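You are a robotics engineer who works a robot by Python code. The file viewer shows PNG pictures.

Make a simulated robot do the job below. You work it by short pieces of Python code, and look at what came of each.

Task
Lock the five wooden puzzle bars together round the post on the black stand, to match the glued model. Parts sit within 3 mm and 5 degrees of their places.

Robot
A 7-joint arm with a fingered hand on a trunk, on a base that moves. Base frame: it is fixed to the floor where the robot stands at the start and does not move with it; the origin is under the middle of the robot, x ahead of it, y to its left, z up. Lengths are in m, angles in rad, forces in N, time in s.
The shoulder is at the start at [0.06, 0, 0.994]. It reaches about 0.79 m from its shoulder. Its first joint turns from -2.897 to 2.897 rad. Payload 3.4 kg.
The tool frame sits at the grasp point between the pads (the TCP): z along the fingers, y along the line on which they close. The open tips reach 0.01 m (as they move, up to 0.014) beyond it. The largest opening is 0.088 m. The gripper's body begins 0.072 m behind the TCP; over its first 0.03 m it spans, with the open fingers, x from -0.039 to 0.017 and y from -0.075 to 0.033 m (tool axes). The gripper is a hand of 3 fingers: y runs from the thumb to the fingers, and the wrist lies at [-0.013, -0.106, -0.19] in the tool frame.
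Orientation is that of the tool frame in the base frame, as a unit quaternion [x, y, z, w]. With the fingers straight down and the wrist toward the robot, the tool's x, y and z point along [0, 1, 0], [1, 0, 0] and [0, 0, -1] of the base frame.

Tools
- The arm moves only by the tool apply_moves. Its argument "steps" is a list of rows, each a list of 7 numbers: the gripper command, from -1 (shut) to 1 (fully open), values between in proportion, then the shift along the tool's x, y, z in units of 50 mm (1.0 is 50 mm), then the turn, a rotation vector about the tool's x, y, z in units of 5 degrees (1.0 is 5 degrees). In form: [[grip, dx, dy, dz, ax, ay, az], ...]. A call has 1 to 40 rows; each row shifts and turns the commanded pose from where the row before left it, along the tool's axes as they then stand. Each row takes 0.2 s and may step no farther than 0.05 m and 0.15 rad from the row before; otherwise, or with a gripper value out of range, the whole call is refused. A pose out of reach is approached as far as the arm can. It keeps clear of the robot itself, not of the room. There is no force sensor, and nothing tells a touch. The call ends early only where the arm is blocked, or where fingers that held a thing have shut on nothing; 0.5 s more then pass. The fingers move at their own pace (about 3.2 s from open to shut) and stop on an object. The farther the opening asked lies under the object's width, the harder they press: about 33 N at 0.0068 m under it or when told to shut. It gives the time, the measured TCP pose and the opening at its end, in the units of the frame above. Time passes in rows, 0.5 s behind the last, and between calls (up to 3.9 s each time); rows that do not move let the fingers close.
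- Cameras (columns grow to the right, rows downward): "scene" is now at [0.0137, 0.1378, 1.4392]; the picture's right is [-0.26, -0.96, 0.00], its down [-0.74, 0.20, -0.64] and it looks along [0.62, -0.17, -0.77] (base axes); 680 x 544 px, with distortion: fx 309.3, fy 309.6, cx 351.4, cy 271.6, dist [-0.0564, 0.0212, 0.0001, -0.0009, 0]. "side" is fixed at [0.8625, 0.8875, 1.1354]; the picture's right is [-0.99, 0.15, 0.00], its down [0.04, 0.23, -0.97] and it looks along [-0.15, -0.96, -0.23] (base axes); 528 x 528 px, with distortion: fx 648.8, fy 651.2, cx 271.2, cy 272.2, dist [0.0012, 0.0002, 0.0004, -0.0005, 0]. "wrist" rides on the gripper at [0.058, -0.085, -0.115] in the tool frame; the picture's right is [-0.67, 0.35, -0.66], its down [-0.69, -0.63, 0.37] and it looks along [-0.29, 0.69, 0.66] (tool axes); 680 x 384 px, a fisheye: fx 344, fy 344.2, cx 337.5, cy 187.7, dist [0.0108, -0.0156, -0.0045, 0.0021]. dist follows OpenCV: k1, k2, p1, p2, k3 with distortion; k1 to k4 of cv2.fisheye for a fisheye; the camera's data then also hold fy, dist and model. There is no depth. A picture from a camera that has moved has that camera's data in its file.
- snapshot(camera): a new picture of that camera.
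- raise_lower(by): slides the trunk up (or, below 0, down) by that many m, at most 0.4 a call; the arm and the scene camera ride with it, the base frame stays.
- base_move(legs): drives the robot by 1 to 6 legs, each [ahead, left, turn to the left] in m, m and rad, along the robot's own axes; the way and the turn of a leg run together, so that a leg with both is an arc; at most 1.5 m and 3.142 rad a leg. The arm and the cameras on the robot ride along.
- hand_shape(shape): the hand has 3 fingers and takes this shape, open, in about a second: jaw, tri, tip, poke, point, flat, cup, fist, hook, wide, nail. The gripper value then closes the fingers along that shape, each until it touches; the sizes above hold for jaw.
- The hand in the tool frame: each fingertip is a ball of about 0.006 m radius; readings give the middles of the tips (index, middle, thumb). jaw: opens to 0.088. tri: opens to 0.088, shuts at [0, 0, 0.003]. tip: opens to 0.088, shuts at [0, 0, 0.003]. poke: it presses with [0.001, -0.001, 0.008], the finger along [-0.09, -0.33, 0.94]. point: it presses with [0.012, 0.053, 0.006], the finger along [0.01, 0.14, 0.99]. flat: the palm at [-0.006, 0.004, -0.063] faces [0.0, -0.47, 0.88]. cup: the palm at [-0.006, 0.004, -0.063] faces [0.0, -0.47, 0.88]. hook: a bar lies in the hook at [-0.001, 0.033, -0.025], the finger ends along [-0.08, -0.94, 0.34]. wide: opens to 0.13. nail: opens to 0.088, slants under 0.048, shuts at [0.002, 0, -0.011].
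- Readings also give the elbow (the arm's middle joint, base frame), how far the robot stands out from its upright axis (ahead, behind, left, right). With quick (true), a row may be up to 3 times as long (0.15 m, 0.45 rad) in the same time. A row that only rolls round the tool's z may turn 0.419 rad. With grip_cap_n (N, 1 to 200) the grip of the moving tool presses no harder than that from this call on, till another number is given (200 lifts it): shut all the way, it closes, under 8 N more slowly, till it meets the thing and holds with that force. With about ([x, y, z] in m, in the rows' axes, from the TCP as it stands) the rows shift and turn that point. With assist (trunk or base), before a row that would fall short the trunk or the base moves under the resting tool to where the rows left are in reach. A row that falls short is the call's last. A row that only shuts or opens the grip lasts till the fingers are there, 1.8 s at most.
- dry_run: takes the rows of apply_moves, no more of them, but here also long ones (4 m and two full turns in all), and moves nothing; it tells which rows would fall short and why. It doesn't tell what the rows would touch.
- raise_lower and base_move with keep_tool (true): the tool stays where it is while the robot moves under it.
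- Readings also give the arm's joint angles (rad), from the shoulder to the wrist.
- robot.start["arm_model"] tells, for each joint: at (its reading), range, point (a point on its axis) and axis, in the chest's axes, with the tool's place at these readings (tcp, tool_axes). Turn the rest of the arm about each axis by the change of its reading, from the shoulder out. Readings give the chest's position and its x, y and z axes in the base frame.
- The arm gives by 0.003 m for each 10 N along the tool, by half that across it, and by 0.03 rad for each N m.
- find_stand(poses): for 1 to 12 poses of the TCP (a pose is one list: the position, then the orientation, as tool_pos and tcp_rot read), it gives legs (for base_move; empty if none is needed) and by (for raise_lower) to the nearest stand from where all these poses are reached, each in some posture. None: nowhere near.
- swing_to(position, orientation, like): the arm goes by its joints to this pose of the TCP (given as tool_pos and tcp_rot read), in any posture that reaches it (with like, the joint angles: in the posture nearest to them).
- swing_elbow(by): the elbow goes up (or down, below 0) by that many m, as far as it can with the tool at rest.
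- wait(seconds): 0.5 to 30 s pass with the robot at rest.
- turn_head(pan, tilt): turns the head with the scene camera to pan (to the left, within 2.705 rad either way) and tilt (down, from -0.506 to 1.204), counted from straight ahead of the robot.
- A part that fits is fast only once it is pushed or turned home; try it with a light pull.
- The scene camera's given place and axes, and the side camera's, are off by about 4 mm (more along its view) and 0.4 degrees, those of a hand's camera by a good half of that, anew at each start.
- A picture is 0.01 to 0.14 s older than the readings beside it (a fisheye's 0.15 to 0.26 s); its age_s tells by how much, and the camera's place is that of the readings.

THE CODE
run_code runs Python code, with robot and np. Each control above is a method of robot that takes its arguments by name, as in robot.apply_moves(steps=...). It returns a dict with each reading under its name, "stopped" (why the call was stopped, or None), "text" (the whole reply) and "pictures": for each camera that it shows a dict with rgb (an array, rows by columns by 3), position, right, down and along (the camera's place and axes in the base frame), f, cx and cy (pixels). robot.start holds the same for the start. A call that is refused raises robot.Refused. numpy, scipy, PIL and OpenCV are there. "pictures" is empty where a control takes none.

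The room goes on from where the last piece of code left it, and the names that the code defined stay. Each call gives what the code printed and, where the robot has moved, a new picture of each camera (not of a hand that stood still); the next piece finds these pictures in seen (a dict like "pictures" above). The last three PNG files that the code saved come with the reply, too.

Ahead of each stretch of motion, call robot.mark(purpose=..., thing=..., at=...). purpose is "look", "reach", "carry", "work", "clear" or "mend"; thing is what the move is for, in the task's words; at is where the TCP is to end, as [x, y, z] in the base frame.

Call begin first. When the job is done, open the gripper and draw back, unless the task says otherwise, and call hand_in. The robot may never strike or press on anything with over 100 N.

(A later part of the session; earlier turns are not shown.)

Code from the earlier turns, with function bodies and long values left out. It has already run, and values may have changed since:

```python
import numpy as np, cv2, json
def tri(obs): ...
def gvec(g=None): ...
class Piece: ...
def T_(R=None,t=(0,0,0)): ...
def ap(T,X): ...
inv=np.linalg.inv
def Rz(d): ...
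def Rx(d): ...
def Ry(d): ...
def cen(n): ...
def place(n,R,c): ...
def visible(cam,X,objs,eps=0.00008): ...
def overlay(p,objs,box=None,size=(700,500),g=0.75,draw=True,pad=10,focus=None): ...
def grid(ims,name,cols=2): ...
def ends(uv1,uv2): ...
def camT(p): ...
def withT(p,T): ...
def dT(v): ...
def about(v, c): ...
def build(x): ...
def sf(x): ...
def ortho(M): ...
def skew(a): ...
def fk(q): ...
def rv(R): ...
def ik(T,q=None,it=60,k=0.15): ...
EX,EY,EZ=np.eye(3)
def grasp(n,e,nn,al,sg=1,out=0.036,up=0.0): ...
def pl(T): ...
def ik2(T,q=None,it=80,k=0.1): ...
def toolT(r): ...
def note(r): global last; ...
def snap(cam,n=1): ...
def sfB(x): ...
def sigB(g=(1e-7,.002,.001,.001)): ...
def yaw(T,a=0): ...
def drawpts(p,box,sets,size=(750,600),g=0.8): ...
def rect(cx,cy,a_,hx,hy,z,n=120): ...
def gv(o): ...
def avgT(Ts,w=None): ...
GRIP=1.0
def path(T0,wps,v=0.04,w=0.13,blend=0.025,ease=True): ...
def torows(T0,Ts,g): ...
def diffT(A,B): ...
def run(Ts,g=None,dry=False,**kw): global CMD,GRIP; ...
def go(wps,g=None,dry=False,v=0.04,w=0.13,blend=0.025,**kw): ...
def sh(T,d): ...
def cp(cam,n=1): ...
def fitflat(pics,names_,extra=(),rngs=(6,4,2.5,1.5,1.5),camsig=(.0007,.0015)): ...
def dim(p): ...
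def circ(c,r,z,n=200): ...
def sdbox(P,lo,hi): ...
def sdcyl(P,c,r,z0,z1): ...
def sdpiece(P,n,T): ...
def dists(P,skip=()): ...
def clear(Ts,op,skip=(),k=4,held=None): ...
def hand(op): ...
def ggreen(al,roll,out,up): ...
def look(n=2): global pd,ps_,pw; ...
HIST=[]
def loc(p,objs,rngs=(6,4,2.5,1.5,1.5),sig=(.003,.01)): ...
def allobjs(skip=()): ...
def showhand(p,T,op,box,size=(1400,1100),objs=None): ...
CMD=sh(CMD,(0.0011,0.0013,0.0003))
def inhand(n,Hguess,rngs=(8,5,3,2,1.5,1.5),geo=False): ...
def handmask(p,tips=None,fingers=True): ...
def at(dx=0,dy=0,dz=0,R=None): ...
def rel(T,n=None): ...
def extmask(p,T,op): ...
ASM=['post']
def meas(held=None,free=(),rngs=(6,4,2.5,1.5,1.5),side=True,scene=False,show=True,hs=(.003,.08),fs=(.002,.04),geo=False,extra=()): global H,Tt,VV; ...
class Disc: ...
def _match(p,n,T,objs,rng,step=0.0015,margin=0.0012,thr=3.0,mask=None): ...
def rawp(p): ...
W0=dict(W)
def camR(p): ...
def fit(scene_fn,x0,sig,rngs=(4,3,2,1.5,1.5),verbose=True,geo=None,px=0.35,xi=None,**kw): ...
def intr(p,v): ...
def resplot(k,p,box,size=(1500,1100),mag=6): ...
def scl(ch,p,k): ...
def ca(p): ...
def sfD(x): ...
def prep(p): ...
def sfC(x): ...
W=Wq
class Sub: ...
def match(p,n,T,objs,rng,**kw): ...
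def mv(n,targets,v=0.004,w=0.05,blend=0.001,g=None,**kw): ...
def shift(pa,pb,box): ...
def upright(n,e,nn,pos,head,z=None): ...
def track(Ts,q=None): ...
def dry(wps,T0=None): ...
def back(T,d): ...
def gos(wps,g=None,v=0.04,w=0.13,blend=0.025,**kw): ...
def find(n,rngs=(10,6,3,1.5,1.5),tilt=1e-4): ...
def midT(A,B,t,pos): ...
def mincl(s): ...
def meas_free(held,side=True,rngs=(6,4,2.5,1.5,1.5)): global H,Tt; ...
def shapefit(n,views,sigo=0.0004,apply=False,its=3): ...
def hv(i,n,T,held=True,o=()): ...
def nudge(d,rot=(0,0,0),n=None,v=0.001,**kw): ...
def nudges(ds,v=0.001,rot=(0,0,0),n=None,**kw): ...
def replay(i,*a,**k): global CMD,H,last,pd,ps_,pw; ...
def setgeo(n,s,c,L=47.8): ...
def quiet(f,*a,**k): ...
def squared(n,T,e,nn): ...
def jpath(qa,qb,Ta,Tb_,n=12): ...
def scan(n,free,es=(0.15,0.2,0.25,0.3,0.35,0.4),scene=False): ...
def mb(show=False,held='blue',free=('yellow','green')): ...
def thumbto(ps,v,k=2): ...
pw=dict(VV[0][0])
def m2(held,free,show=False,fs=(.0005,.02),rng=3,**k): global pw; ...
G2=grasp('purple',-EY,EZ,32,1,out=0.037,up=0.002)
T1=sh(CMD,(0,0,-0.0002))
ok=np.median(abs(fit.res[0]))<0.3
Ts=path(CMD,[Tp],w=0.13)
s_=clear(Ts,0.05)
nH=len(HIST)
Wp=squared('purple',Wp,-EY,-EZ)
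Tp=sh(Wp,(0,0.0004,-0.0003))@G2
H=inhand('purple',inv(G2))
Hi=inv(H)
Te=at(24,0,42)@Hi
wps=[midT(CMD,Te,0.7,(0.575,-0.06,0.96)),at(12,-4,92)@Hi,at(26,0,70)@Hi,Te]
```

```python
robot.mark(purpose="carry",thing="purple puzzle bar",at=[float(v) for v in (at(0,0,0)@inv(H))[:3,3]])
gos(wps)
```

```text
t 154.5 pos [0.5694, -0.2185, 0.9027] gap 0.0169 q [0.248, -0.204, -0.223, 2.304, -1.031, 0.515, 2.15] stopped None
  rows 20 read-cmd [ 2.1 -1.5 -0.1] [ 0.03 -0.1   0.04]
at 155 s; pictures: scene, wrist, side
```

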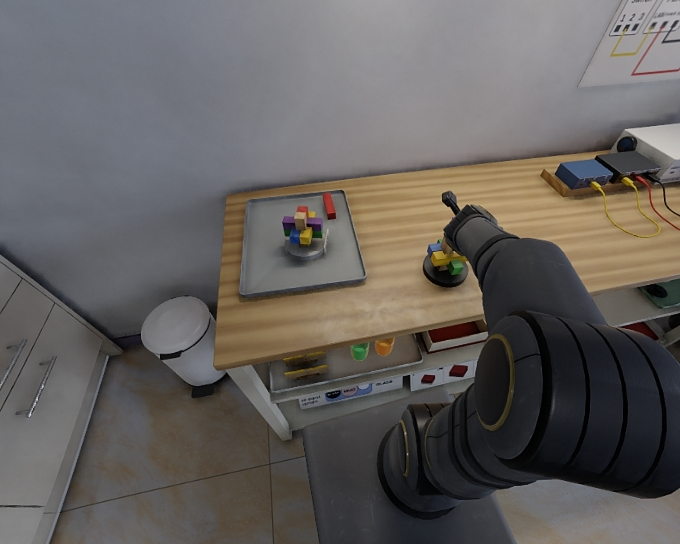

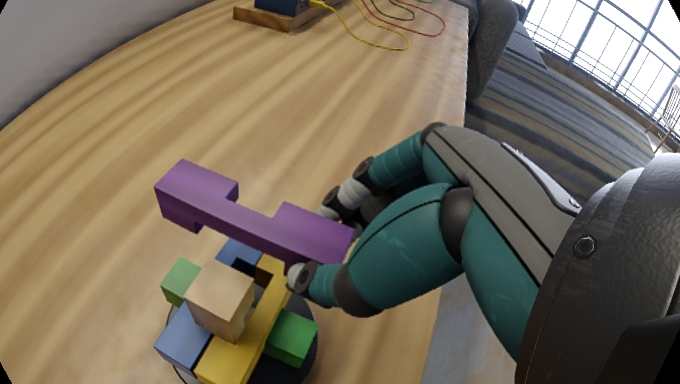

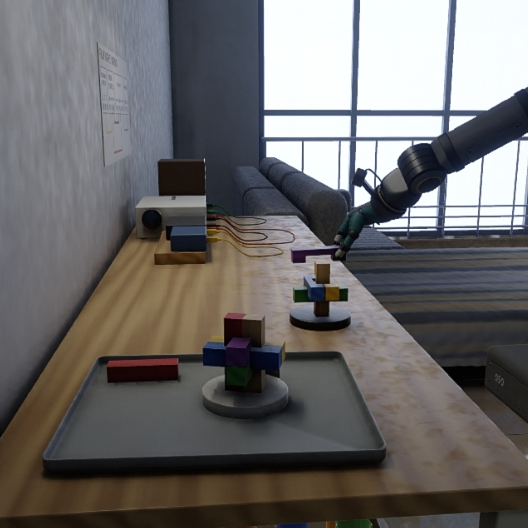

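```python
look(); setgeo('purple',.35,.35,47.65)
meas('purple',[],rngs=(10,6,4,2.5,1.5,1.5),fs=(.0005,.01))
```

```text
fit: 0/purple n230 0.09, 0/post n148 0.11, 0/green n149 0.13, 0/yellow n139 0.21, 0/blue n110 0.37, 1/purple n101 0.11, 1/post n73 0.09, 1/green n84 0.12, 1/yellow n39 0.10, 1/blue n42 0.41
cam adj(model axes) [-0.86  2.7   0.73] [ 0.05 -0.06  0.21] | tool-cmd [-1.39  2.91  0.46] [ 0.06 -0.04  0.19]
  purple [21.3   2.53 43.2 ] [-1.82  1.04 -0.07]
  slip (piece axes) [-1.2 -0.4  0.7] [-1.88  1.09 -0.26]
at 155 s; pictures: a.png
```

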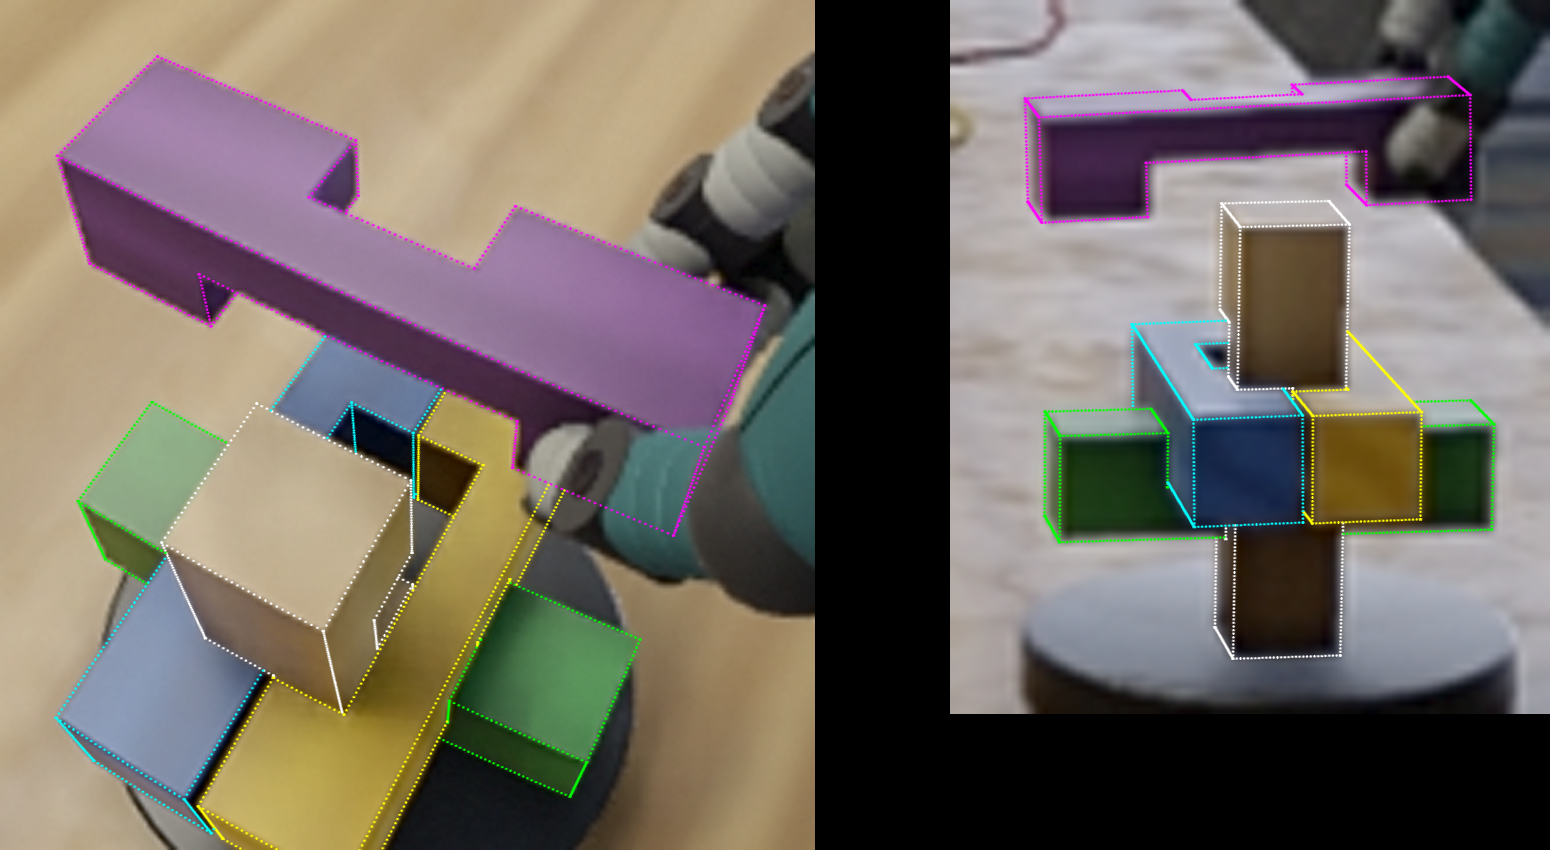

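```python
for n in ASM[1:]: print(n,*rel(W[n],n))
meas('purple',['blue','yellow','green'],rngs=(5,4,2.5,1.5,1.5),fs=(.001,.02))
scan('purple',['blue','yellow','green'],es=(.2,.25,.3,.35,.4,.45,.5))
```

```text
green [ 0.    0.56 -0.39] [0.01 1.64 0.1 ]
yellow [ 0.11  0.14 -0.61] [-0.53  1.54  0.08]
blue [ 0.09  0.6  -0.6 ] [-1.04  1.49 -0.92]
fit: 0/purple n228 0.10, 0/blue n115 0.16, 0/yellow n138 0.13, 0/green n149 0.09, 0/post n149 0.10, 1/purple n100 0.10, 1/blue n43 0.33, 1/yellow n39 0.17, 1/green n84 0.12, 1/post n73 0.09
cam adj(model axes) [-0.86  2.67  0.53] [0.05 0.   0.07] | tool-cmd [-1.39  2.89  0.26] [0.06 0.02 0.06]
  purple [21.27  2.42 43.15] [-1.91  1.12 -0.27]
  blue [ 0.09  0.86 -1.17] [-1.09  2.8  -0.6 ]
  yellow [ 0.07  0.22 -1.07] [-0.54  1.93  0.08]
  green [ 0.02  0.51 -0.51] [-0.09  1.79 -0.12]
  slip (piece axes) [-0.11 -0.08  0.16] [-0.08  0.02 -0.07]
0.2 ['0/purple n241 0.14', '1/purple n103 0.20']   purple [21.8   1.33 42.66] [-1.45  1.12  0.11]
0.25 ['0/purple n239 0.13', '1/purple n103 0.13']   purple [21.64  2.47 42.85] [-1.63  1.1   0.01]
0.3 ['0/purple n238 0.10', '1/purple n102 0.10']   purple [21.46  2.53 42.97] [-1.76  1.07 -0.11]
0.35 ['0/purple n228 0.09', '1/purple n100 0.09']   purple [21.27  2.44 43.13] [-1.91  1.13 -0.24]
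0.4 ['0/purple n228 0.11', '1/purple n100 0.15']   purple [21.09  2.36 43.31] [-2.13  1.16 -0.38]
0.45 ['0/purple n228 0.14', '1/purple n101 0.24']   purple [20.86  2.23 43.55] [-2.36  1.23 -0.52]
0.5 ['0/purple n228 0.15', '1/purple n99 0.33']   purple [20.61  2.06 43.77] [-2.59  1.33 -0.64]
at 155 s; pictures: a.png
```

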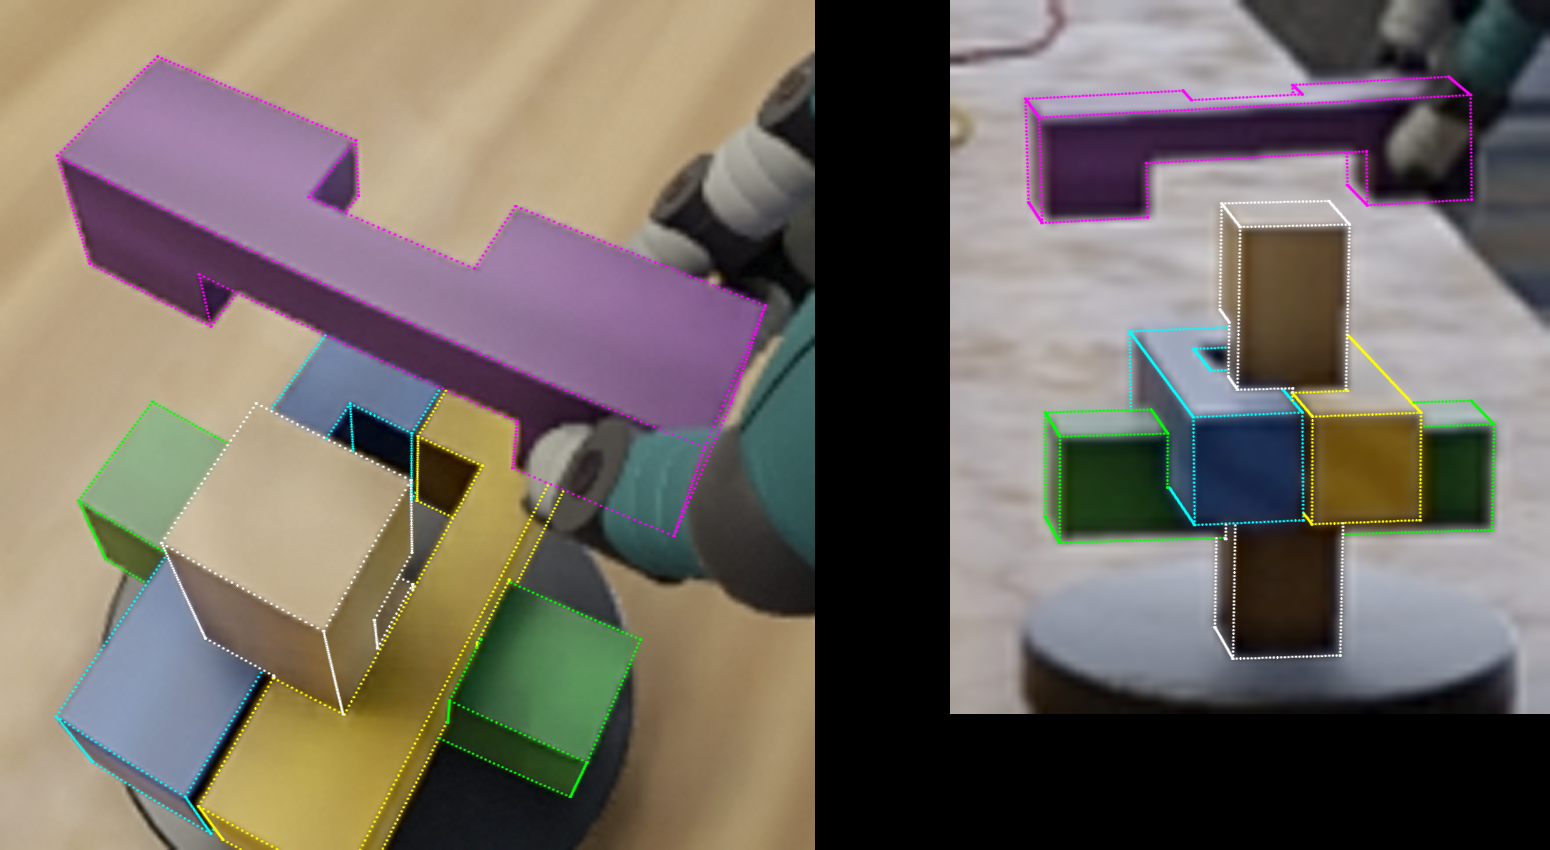

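```python
setgeo('purple',.33,.33,47.67); quiet(meas,'purple',['blue','yellow','green'],fs=(.0005,.01),show=False)
print(*rel(W['purple'],'purple'))
for p_ in [(16,.7,16),(15,.7,6),(15,.7,0),(8,.6,0),(0,.5,0)]:
    print(p_,clear(at(*p_)@inv(H),last['finger_gap']+.003,skip=('purple',)))
print('tips on piece',((ap(inv(H),last['fingertips'])-cen('purple'))*1000).round(1).tolist())
mv('purple',[at(16,.7,26),at(16,.7,15)],v=.008,blend=.004)
look(); meas('purple',['blue','yellow','green'],fs=(.0005,.01))
```

```text
[21.36  2.51 43.05] [-1.81  1.15 -0.16]
(16, 0.7, 16) thumb-post 15.4 thumb-yellow 15.7 thumb-green 23.2 index-blue 34.6
(15, 0.7, 6) thumb-yellow 7.7 thumb-green 13.2 thumb-post 15.9 index-blue 29.6
(15, 0.7, 0) index-yellow 4.5 thumb-green 7.2 thumb-post 15.5 index-blue 27.6
(8, 0.6, 0) index-yellow 4.3 thumb-green 7.0 thumb-post 15.6 index-blue 27.7
(0, 0.5, 0) middle-green 3.2 index-yellow 4.1 thumb-post 15.6 index-blue 28.9
tips on piece [[14.8, -30.8, 3.4], [13.4, -42.7, -2.8], [-16.1, -34.7, 2.0]]
t 156.0 pos [0.5684, -0.2129, 0.8724] gap 0.0169 q [0.302, -0.164, -0.166, 2.395, -1.304, 0.442, 2.471] stopped None
  rows 6 read-cmd [ 2.7 -1.4 -1.1] [ 0.09 -0.08  0.03]
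fit: 0/purple n181 0.12, 0/blue n113 0.18, 0/yellow n160 0.17, 0/green n93 0.09, 0/post n151 0.08, 1/purple n68 0.12, 1/blue n43 0.29, 1/yellow n39 0.15, 1/green n84 0.14, 1/post n67 0.10
cam adj(model axes) [0.27 1.52 0.85] [0.11 0.03 0.24] | tool-cmd [-0.57  3.11  0.6 ] [0.18 0.16 0.11]
  purple [16.86  0.94 15.22] [0.15 0.09 0.03]
  blue [ 0.1   1.01 -0.9 ] [-0.75  2.33 -0.46]
  yellow [ 0.12  0.4  -1.3 ] [-0.38  2.23  0.27]
  green [ 0.03  0.61 -0.49] [-0.19  1.76 -0.03]
  slip (piece axes) [ 0.05  0.01 -0.05] [ 0.04 -0.03  0.04]
at 156 s; pictures: scene, wrist, side, a.png
```

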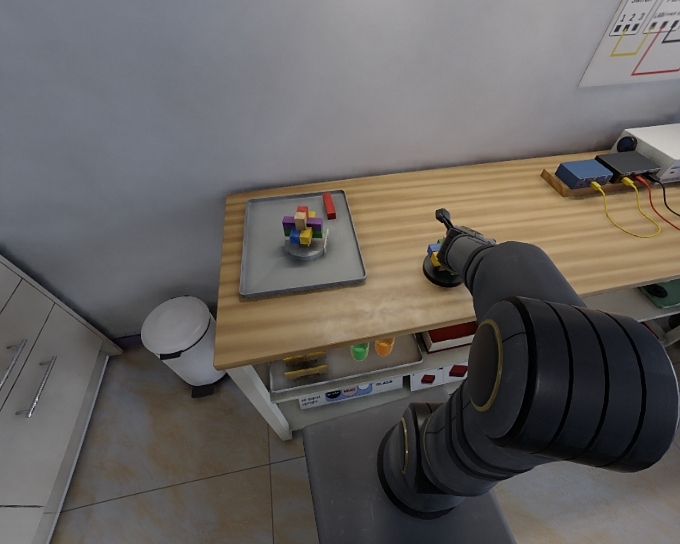

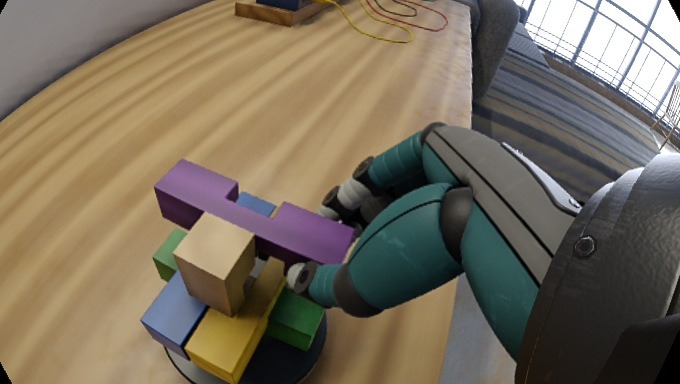

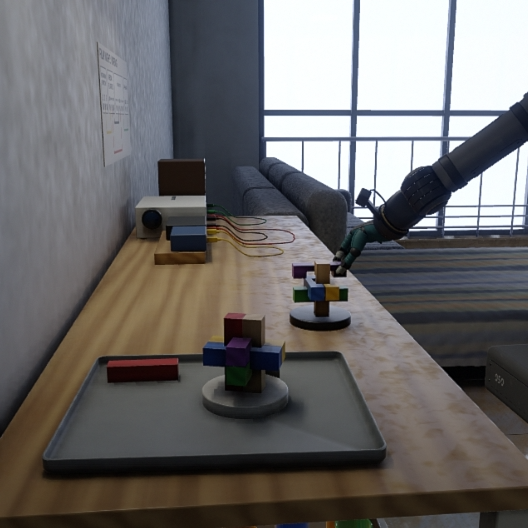

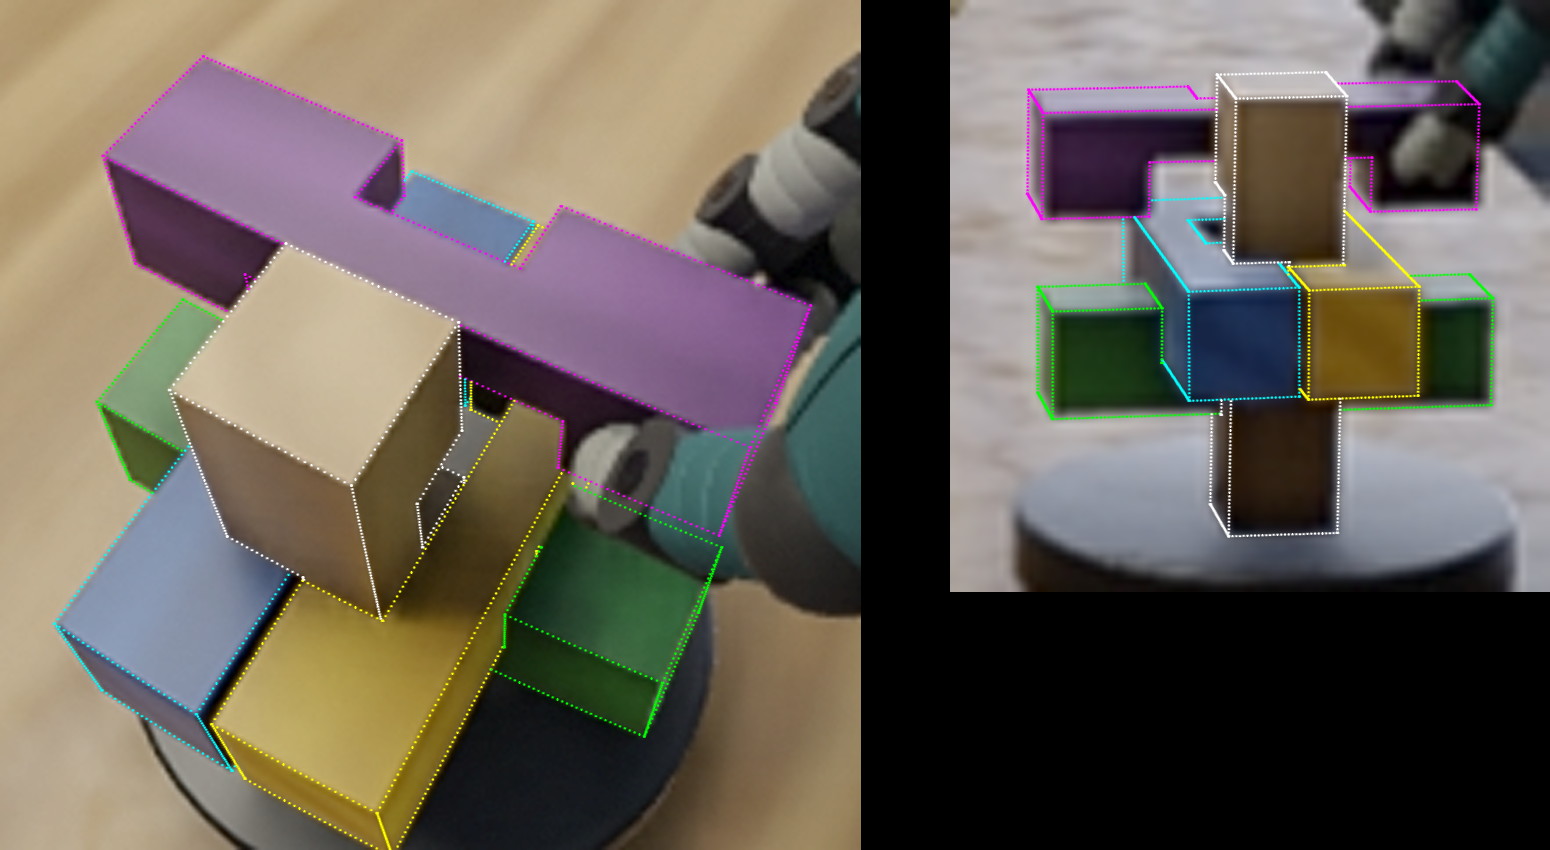

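```python
FR=['blue','yellow','green']
mv('purple',[at(16,.82,11.3)],v=.002)
look(); meas('purple',FR,fs=(.0005,.01),show=False)
```

```text
t 157.1 pos [0.5668, -0.213, 0.8697] gap 0.0169 q [0.305, -0.155, -0.162, 2.403, -1.333, 0.438, 2.506] stopped None
  rows 4 read-cmd [ 1.2 -2.4 -0. ] [ 0.17 -0.24  0.06]
fit: 0/purple n168 0.13, 0/blue n107 0.21, 0/yellow n160 0.24, 0/green n86 0.09, 0/post n150 0.10, 1/purple n68 0.08, 1/blue n42 0.31, 1/yellow n39 0.12, 1/green n84 0.13, 1/post n66 0.10
cam adj(model axes) [-0.37  1.08 -0.06] [0.1  0.02 0.26] | tool-cmd [-0.1   2.2  -0.24] [0.32 0.21 0.1 ]
  purple [16.26 -0.19 10.84] [-0.12  0.19 -0.21]
  blue [ 0.01  0.32 -0.61] [-0.97  2.27 -1.32]
  yellow [ 0.09  0.39 -1.18] [-0.52  2.25  0.24]
  green [ 0.06  0.65 -0.47] [-0.16  1.74 -0.04]
  slip (piece axes) [-0.22 -0.11  0.28] [-0.26  0.14 -0.2 ]
at 157 s; pictures: scene, wrist, side
```

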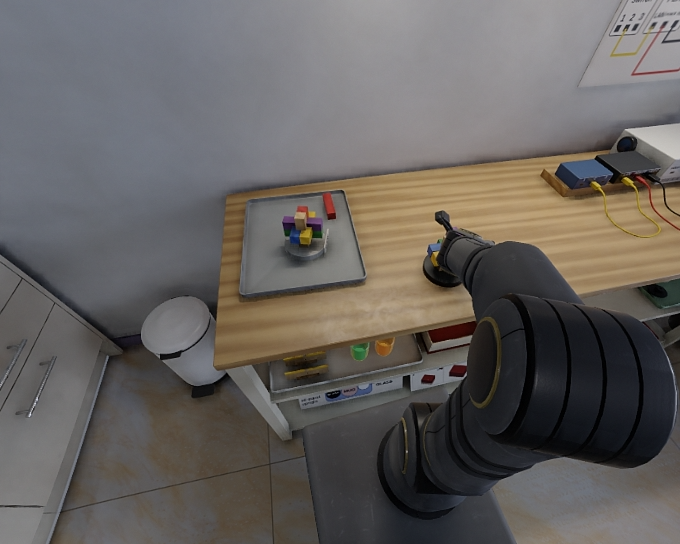

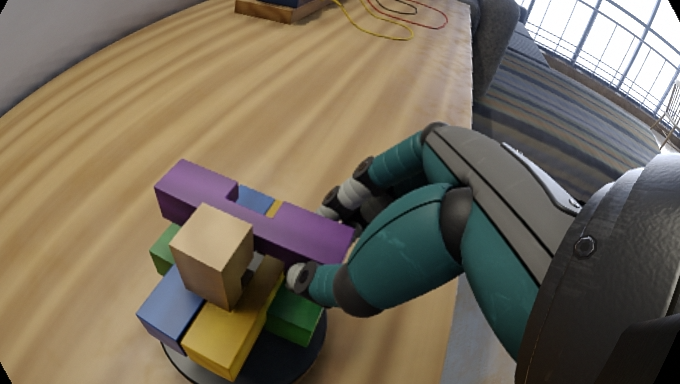

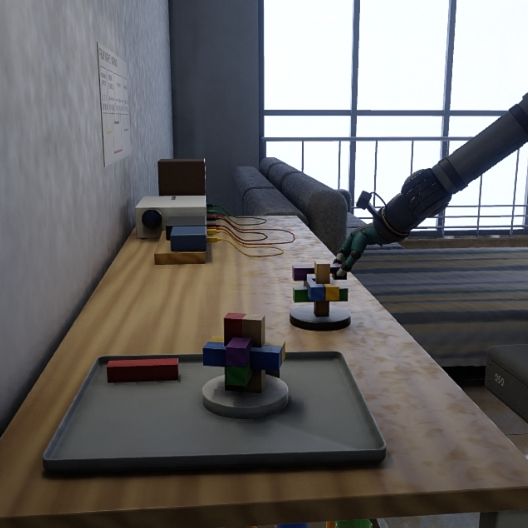

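```python
look(4); meas('purple',FR,fs=(.001,.02),show=True)
a=HIST[-3]['w']['rgb'].astype(float); b=HIST[-1]['w']['rgb'].astype(float)
from PIL import Image
def crop(p,box,s): return np.array(Image.fromarray(np.clip(p['rgb'],0,255).astype(np.uint8)).crop(box).resize(((box[2]-box[0])*s,(box[3]-box[1])*s),Image.BICUBIC))
Image.fromarray(np.hstack([crop(HIST[-3]['d'],(280,250,360,330),9),crop(HIST[-1]['d'],(280,250,360,330),9)])).save('b.png')
Image.fromarray(np.hstack([crop(HIST[-3]['w'],(130,150,330,384),4),crop(HIST[-1]['w'],(130,150,330,384),4)])).save('c.png')
```

```text
fit: 0/purple n168 0.13, 0/blue n106 0.20, 0/yellow n160 0.22, 0/green n86 0.10, 0/post n147 0.10, 1/purple n68 0.07, 1/blue n42 0.37, 1/yellow n39 0.08, 1/green n84 0.14, 1/post n63 0.10
cam adj(model axes) [-0.41  1.03  0.02] [0.05 0.02 0.24] | tool-cmd [-0.14  2.15 -0.16] [0.28 0.21 0.09]
  purple [16.26 -0.22 10.84] [-0.14  0.19 -0.2 ]
  blue [-0.06  0.13 -0.45] [-1.25  2.34 -1.32]
  yellow [ 0.06  0.31 -1.16] [-0.58  2.28  0.21]
  green [ 0.06  0.6  -0.48] [-0.17  1.74 -0.06]
  slip (piece axes) [ 0.03  0.02 -0.05] [0.03 0.   0.02]
at 157 s; pictures: a.png, b.png, c.png
```

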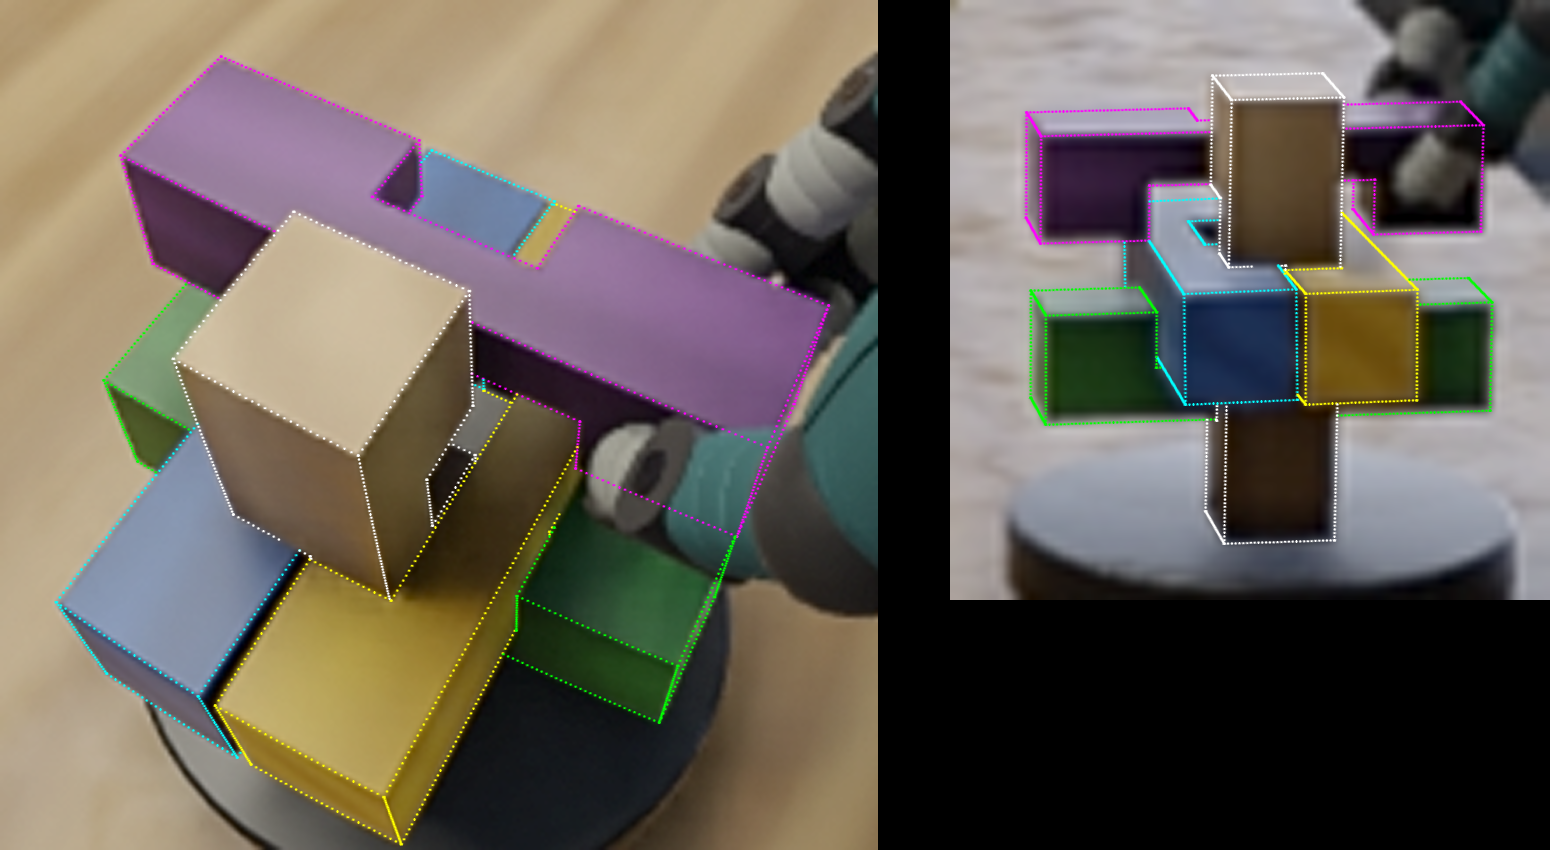

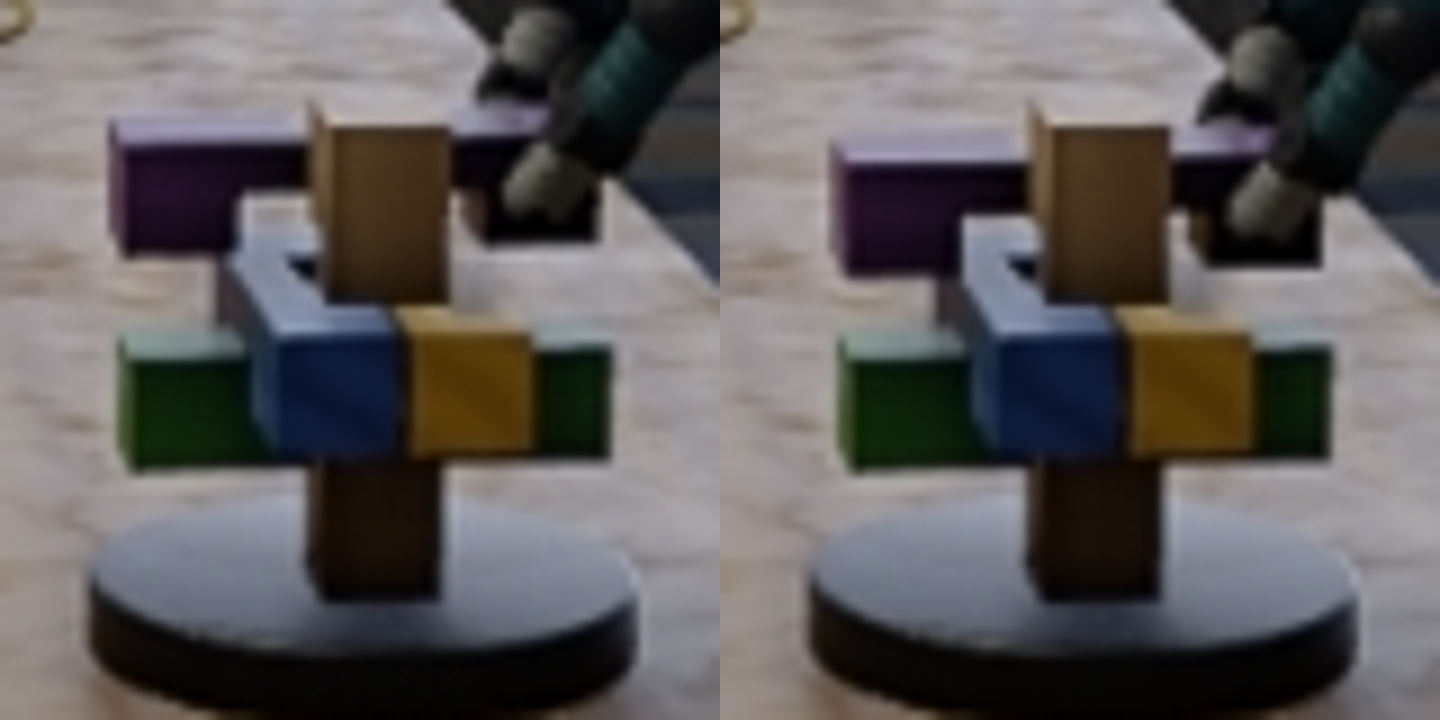

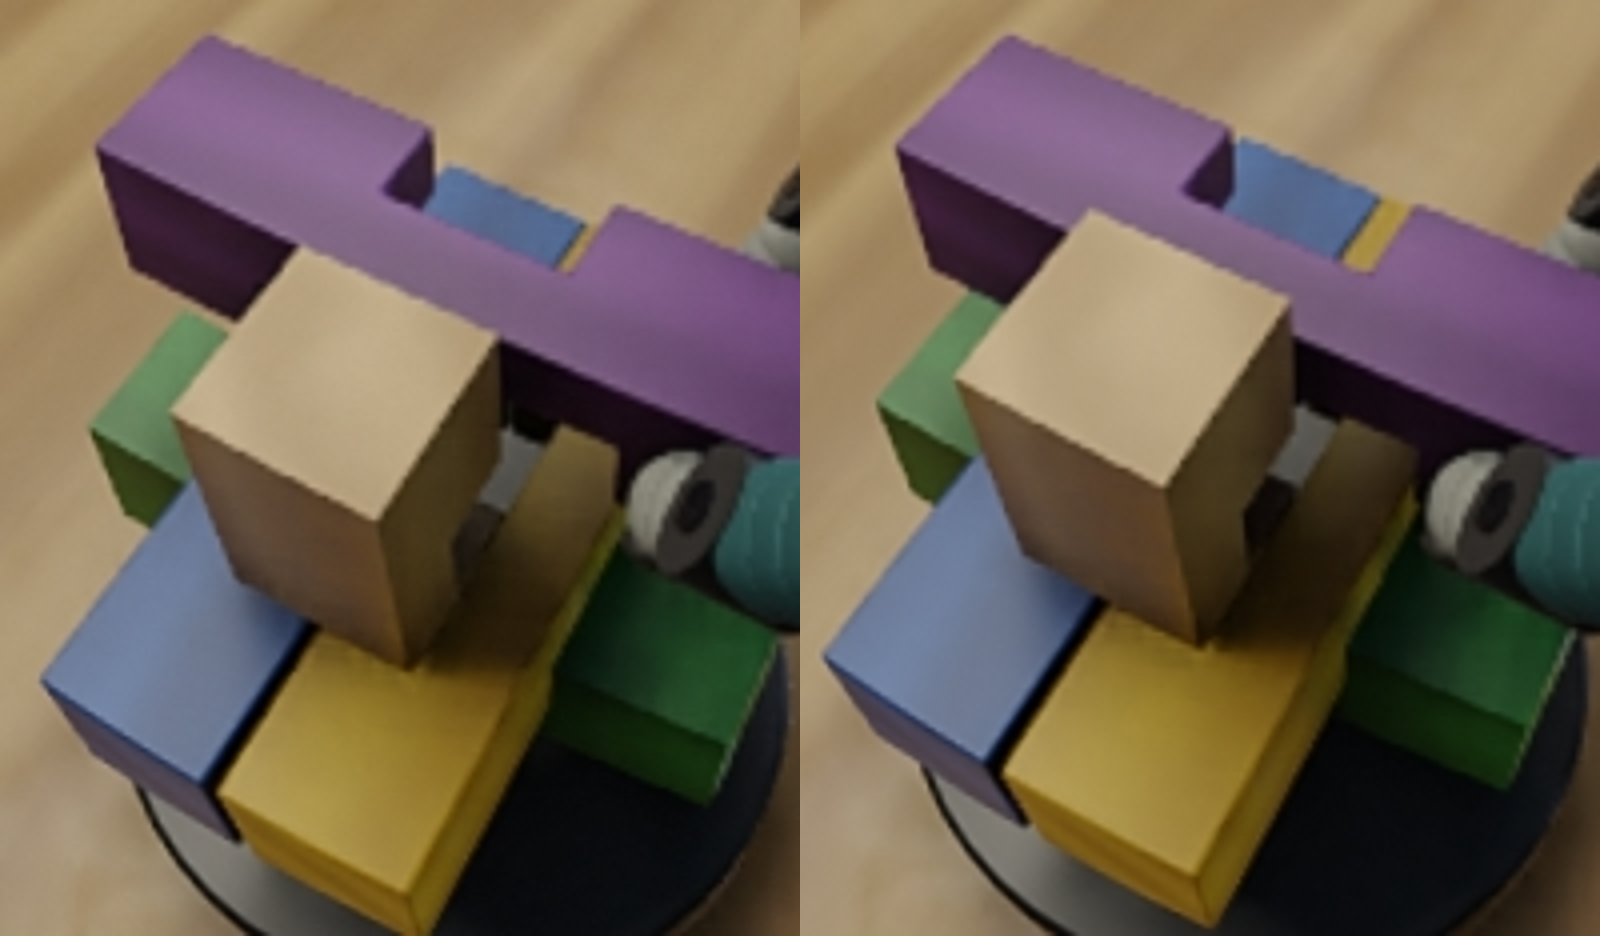

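```python
W['blue']=at(0.09,0.9,-1.0,Rv(np.radians([-0.9,2.4,-0.6]))) if 'Rv' in globals() else W['blue']
print(*rel(W['blue'],'blue'))
mv('purple',[at(16,.7,10.9),at(15.8,.7,9.3)],v=.001)
look(); meas('purple',FR,fs=(.0003,.01),show=False)
```

```text
[-0.06  0.13 -0.45] [-1.25  2.34 -1.32]
t 158.3 pos [0.5668, -0.2133, 0.8685] gap 0.0163 q [0.305, -0.152, -0.155, 2.407, -1.361, 0.443, 2.534] stopped None
  rows 5 read-cmd [ 0.3 -3.   0.4] [-0.11  0.02 -0.17]
fit: 0/purple n173 0.14, 0/blue n114 0.19, 0/yellow n161 0.19, 0/green n82 0.10, 0/post n148 0.12, 1/purple n68 0.17, 1/blue n42 0.31, 1/yellow n39 0.13, 1/green n84 0.14, 1/post n62 0.11
cam adj(model axes) [-1.62  0.8  -0.19] [-0.03 -0.04  0.28] | tool-cmd [-0.05  1.85 -0.39] [ 0.01 -0.16 -0.19]
  purple [15.47 -0.07  9.47] [-0.14 -0.11  0.43]
  blue [-0.04  0.14 -0.4 ] [-0.88  2.12 -1.51]
  yellow [ 0.03  0.27 -1.14] [-0.63  2.25  0.19]
  green [ 0.11  0.54 -0.47] [-0.1   1.72 -0.16]
  slip (piece axes) [-0.62 -0.46  0.57] [0.13 0.25 0.7 ]
at 158 s; pictures: scene, wrist, side
```

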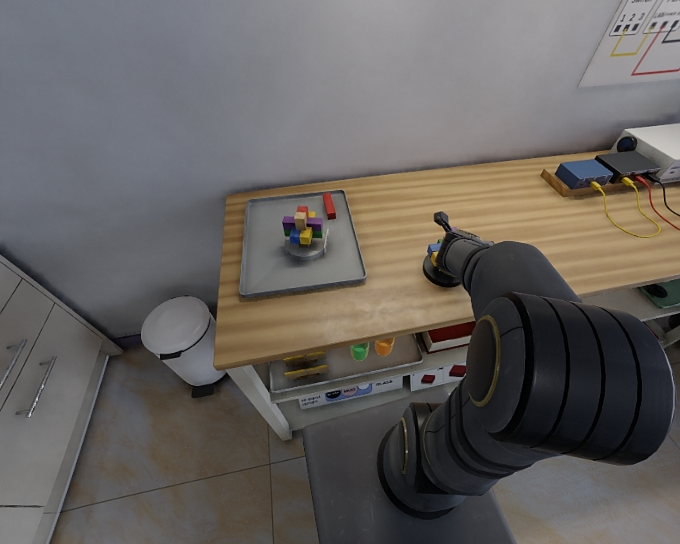

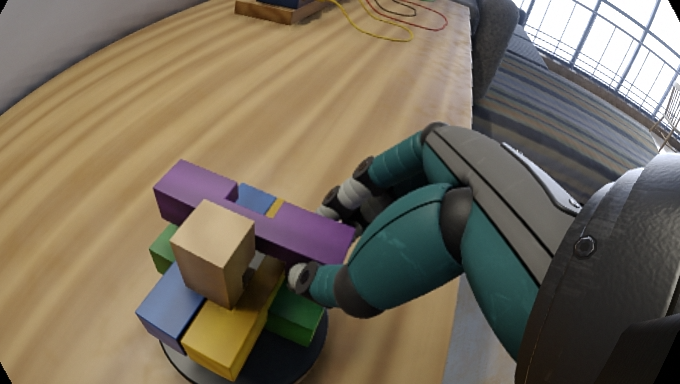

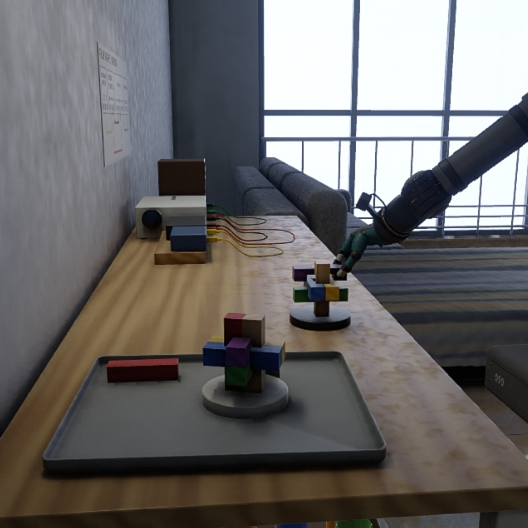

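```python
look(4); meas('purple',FR,fs=(.0005,.01),show=True)
print('tips on piece',((ap(inv(H),last['fingertips'])-cen('purple'))*1000).round(1).tolist())
for h in HIST[-6:]: print((np.array(h['r']['fingertips'])*1000).round(1).tolist(), h['r']['finger_gap'])
Image.fromarray(np.vstack([crop(HIST[-3]['w'],(130,140,430,330),4),crop(HIST[-1]['w'],(130,140,430,330),4)])).save('c.png')
print(last['text'])
```

```text
fit: 0/purple n173 0.12, 0/blue n115 0.20, 0/yellow n162 0.19, 0/green n83 0.09, 0/post n149 0.12, 1/purple n68 0.17, 1/blue n42 0.28, 1/yellow n39 0.13, 1/green n84 0.15, 1/post n62 0.11
cam adj(model axes) [-1.63  0.8  -0.19] [-0.02 -0.05  0.26] | tool-cmd [-0.06  1.84 -0.39] [ 0.02 -0.17 -0.2 ]
  purple [15.47 -0.07  9.48] [-0.14 -0.13  0.4 ]
  blue [-0.03  0.18 -0.41] [-0.79  2.07 -1.54]
  yellow [ 0.03  0.25 -1.11] [-0.63  2.22  0.14]
  green [ 0.12  0.55 -0.46] [-0.09  1.68 -0.18]
  slip (piece axes) [ 0.  0. -0.] [-0.01 -0.01 -0.01]
tips on piece [[15.2, -30.4, 2.7], [15.8, -43.0, -3.9], [-15.1, -35.2, 0.3]]
[[4.1, 15.3, 4.1], [-9.3, 14.1, 2.5], [-0.2, -15.5, 2.3]] 0.0169
[[4.1, 15.3, 4.1], [-9.3, 14.1, 2.5], [-0.2, -15.5, 2.3]] 0.0169
[[4.1, 15.3, 4.1], [-9.3, 14.1, 2.5], [-0.2, -15.5, 2.3]] 0.0169
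[[4.1, 15.3, 4.1], [-9.3, 14.1, 2.5], [-0.2, -15.5, 2.3]] 0.0169
[[4.1, 15.3, 4.1], [-10.0, 16.1, 2.5], [-1.6, -14.9, 2.4]] 0.0163
[[4.1, 15.3, 4.1], [-10.0, 16.1, 2.5], [-1.6, -14.9, 2.4]] 0.0163
t: 158.3
tool_pos: [0.5668, -0.2133, 0.8685]
tcp_rot: [0.956, -0.032, 0.291, 0.021]
finger_gap: 0.0163
shape: jaw
fingertips: [[0.0041, 0.0153, 0.0041], [-0.01, 0.0161, 0.0025], [-0.0016, -0.0149, 0.0024]]
joint angles: [0.305, -0.152, -0.155, 2.407, -1.361, 0.443, 2.534]
elbow: [0.2219, 0.0174, 1.187]
joints allow a turn about the tool's z of: [2.967, -0.175]
trunk travel left (down, up): [-0.397, 0.193]
robot x, y, heading: [0.1707, 0.0209, 0.002]
stands out: [0.41, 0.264, 0.252, 0.28]
chest position: [0.1694, 0.0202, 0.9246]
chest axes: [[1.0, 0.0014, 0.0006], [-0.0014, 1.0, -0.0003], [-0.0006, 0.0003, 1.0]]
head pan, tilt: [-0.267, 0.874]
at 158 s; pictures: a.png, c.png
```

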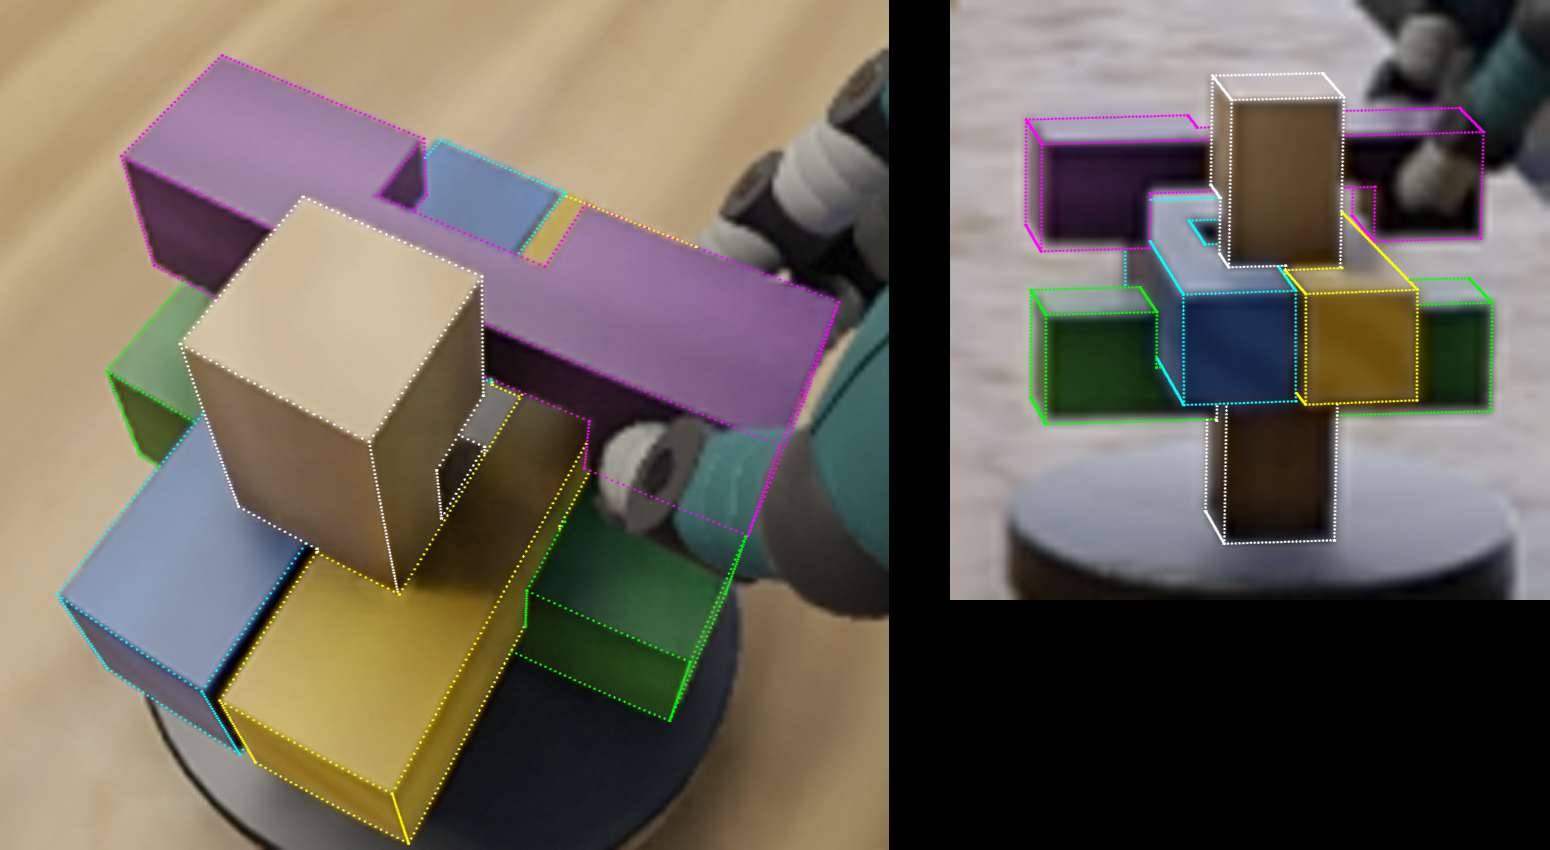

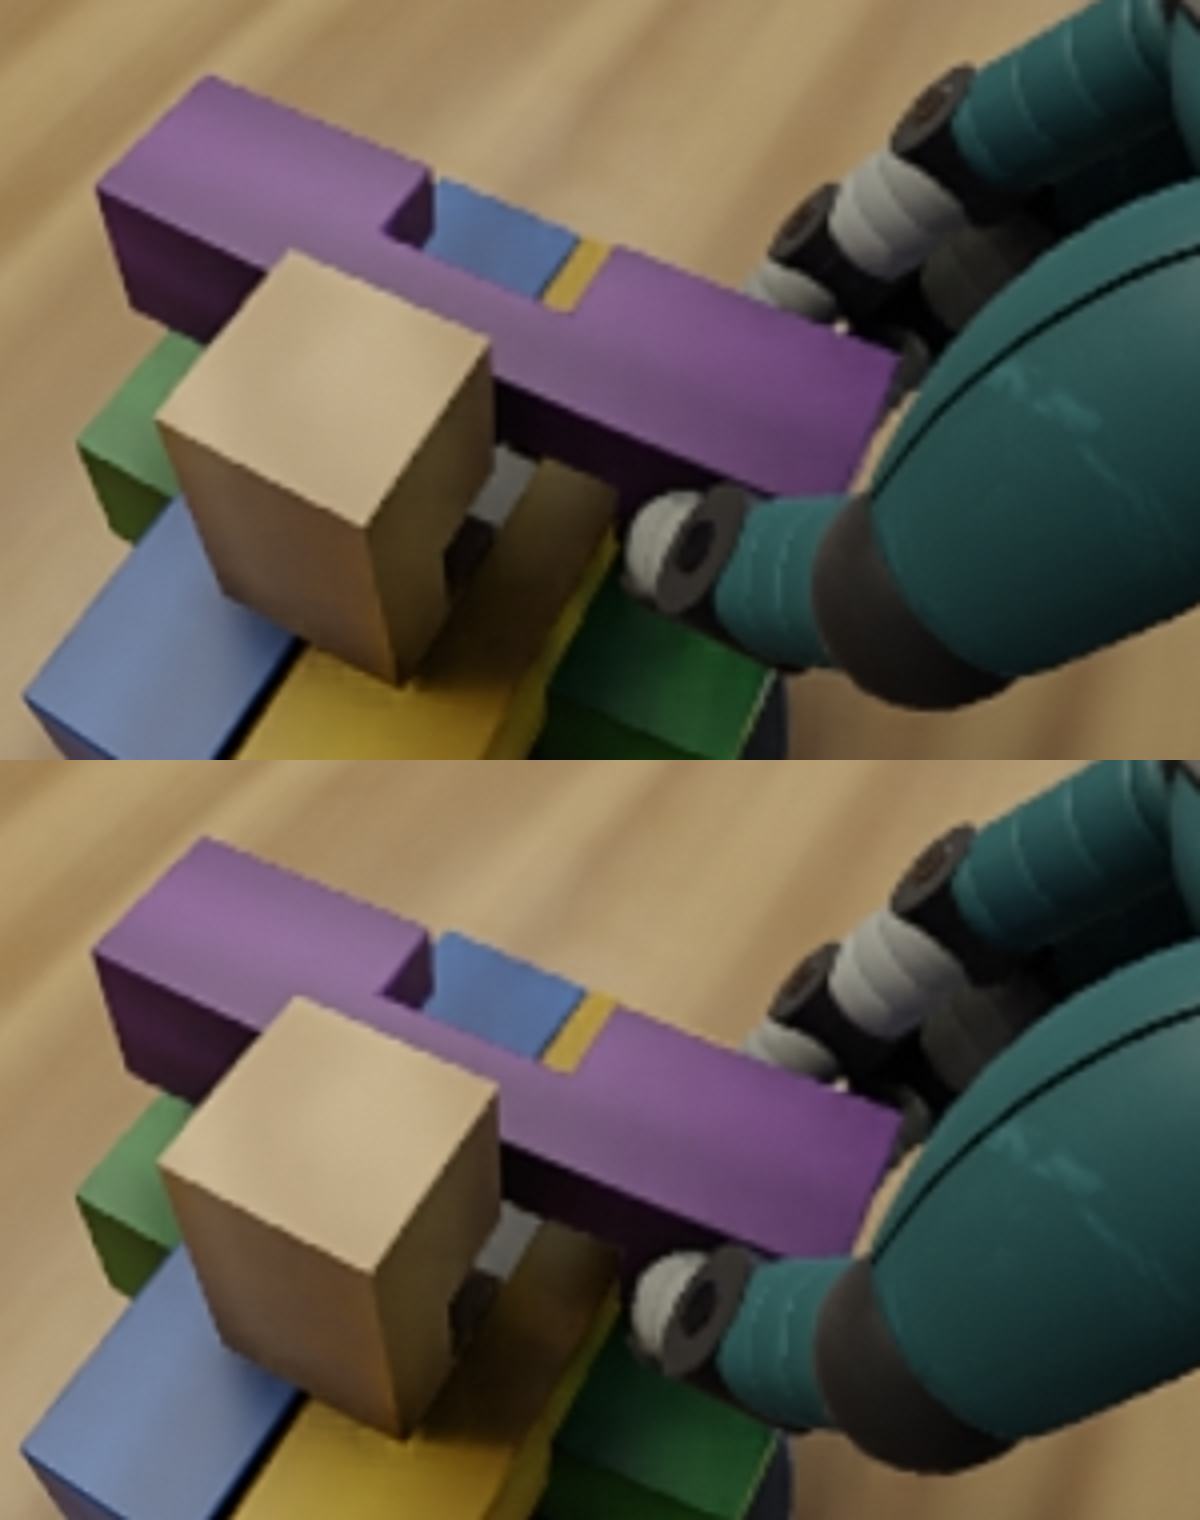

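```python
def nd(a,b,box):
    A_=a['rgb'][box[1]:box[3],box[0]:box[2]].astype(float);B_=b['rgb'][box[1]:box[3],box[0]:box[2]].astype(float)
    B_*=A_.mean((0,1))/B_.mean((0,1)); return {'rgb':128+5*(B_-A_)}
for i,h in enumerate(HIST[-7:]): print(i-7,h['r']['t'])
box=(280,250,360,330)
Image.fromarray(np.hstack([crop(nd(HIST[i]['d'],HIST[j]['d'],box),(0,0,80,80),7) for i,j in [(-6,-5),(-5,-3),(-3,-1)]])).save('b.png')
```

```text
-7 150.2
-6 154.5
-5 156.0
-4 157.1
-3 157.1
-2 158.3
-1 158.3
at 158 s; pictures: b.png
```

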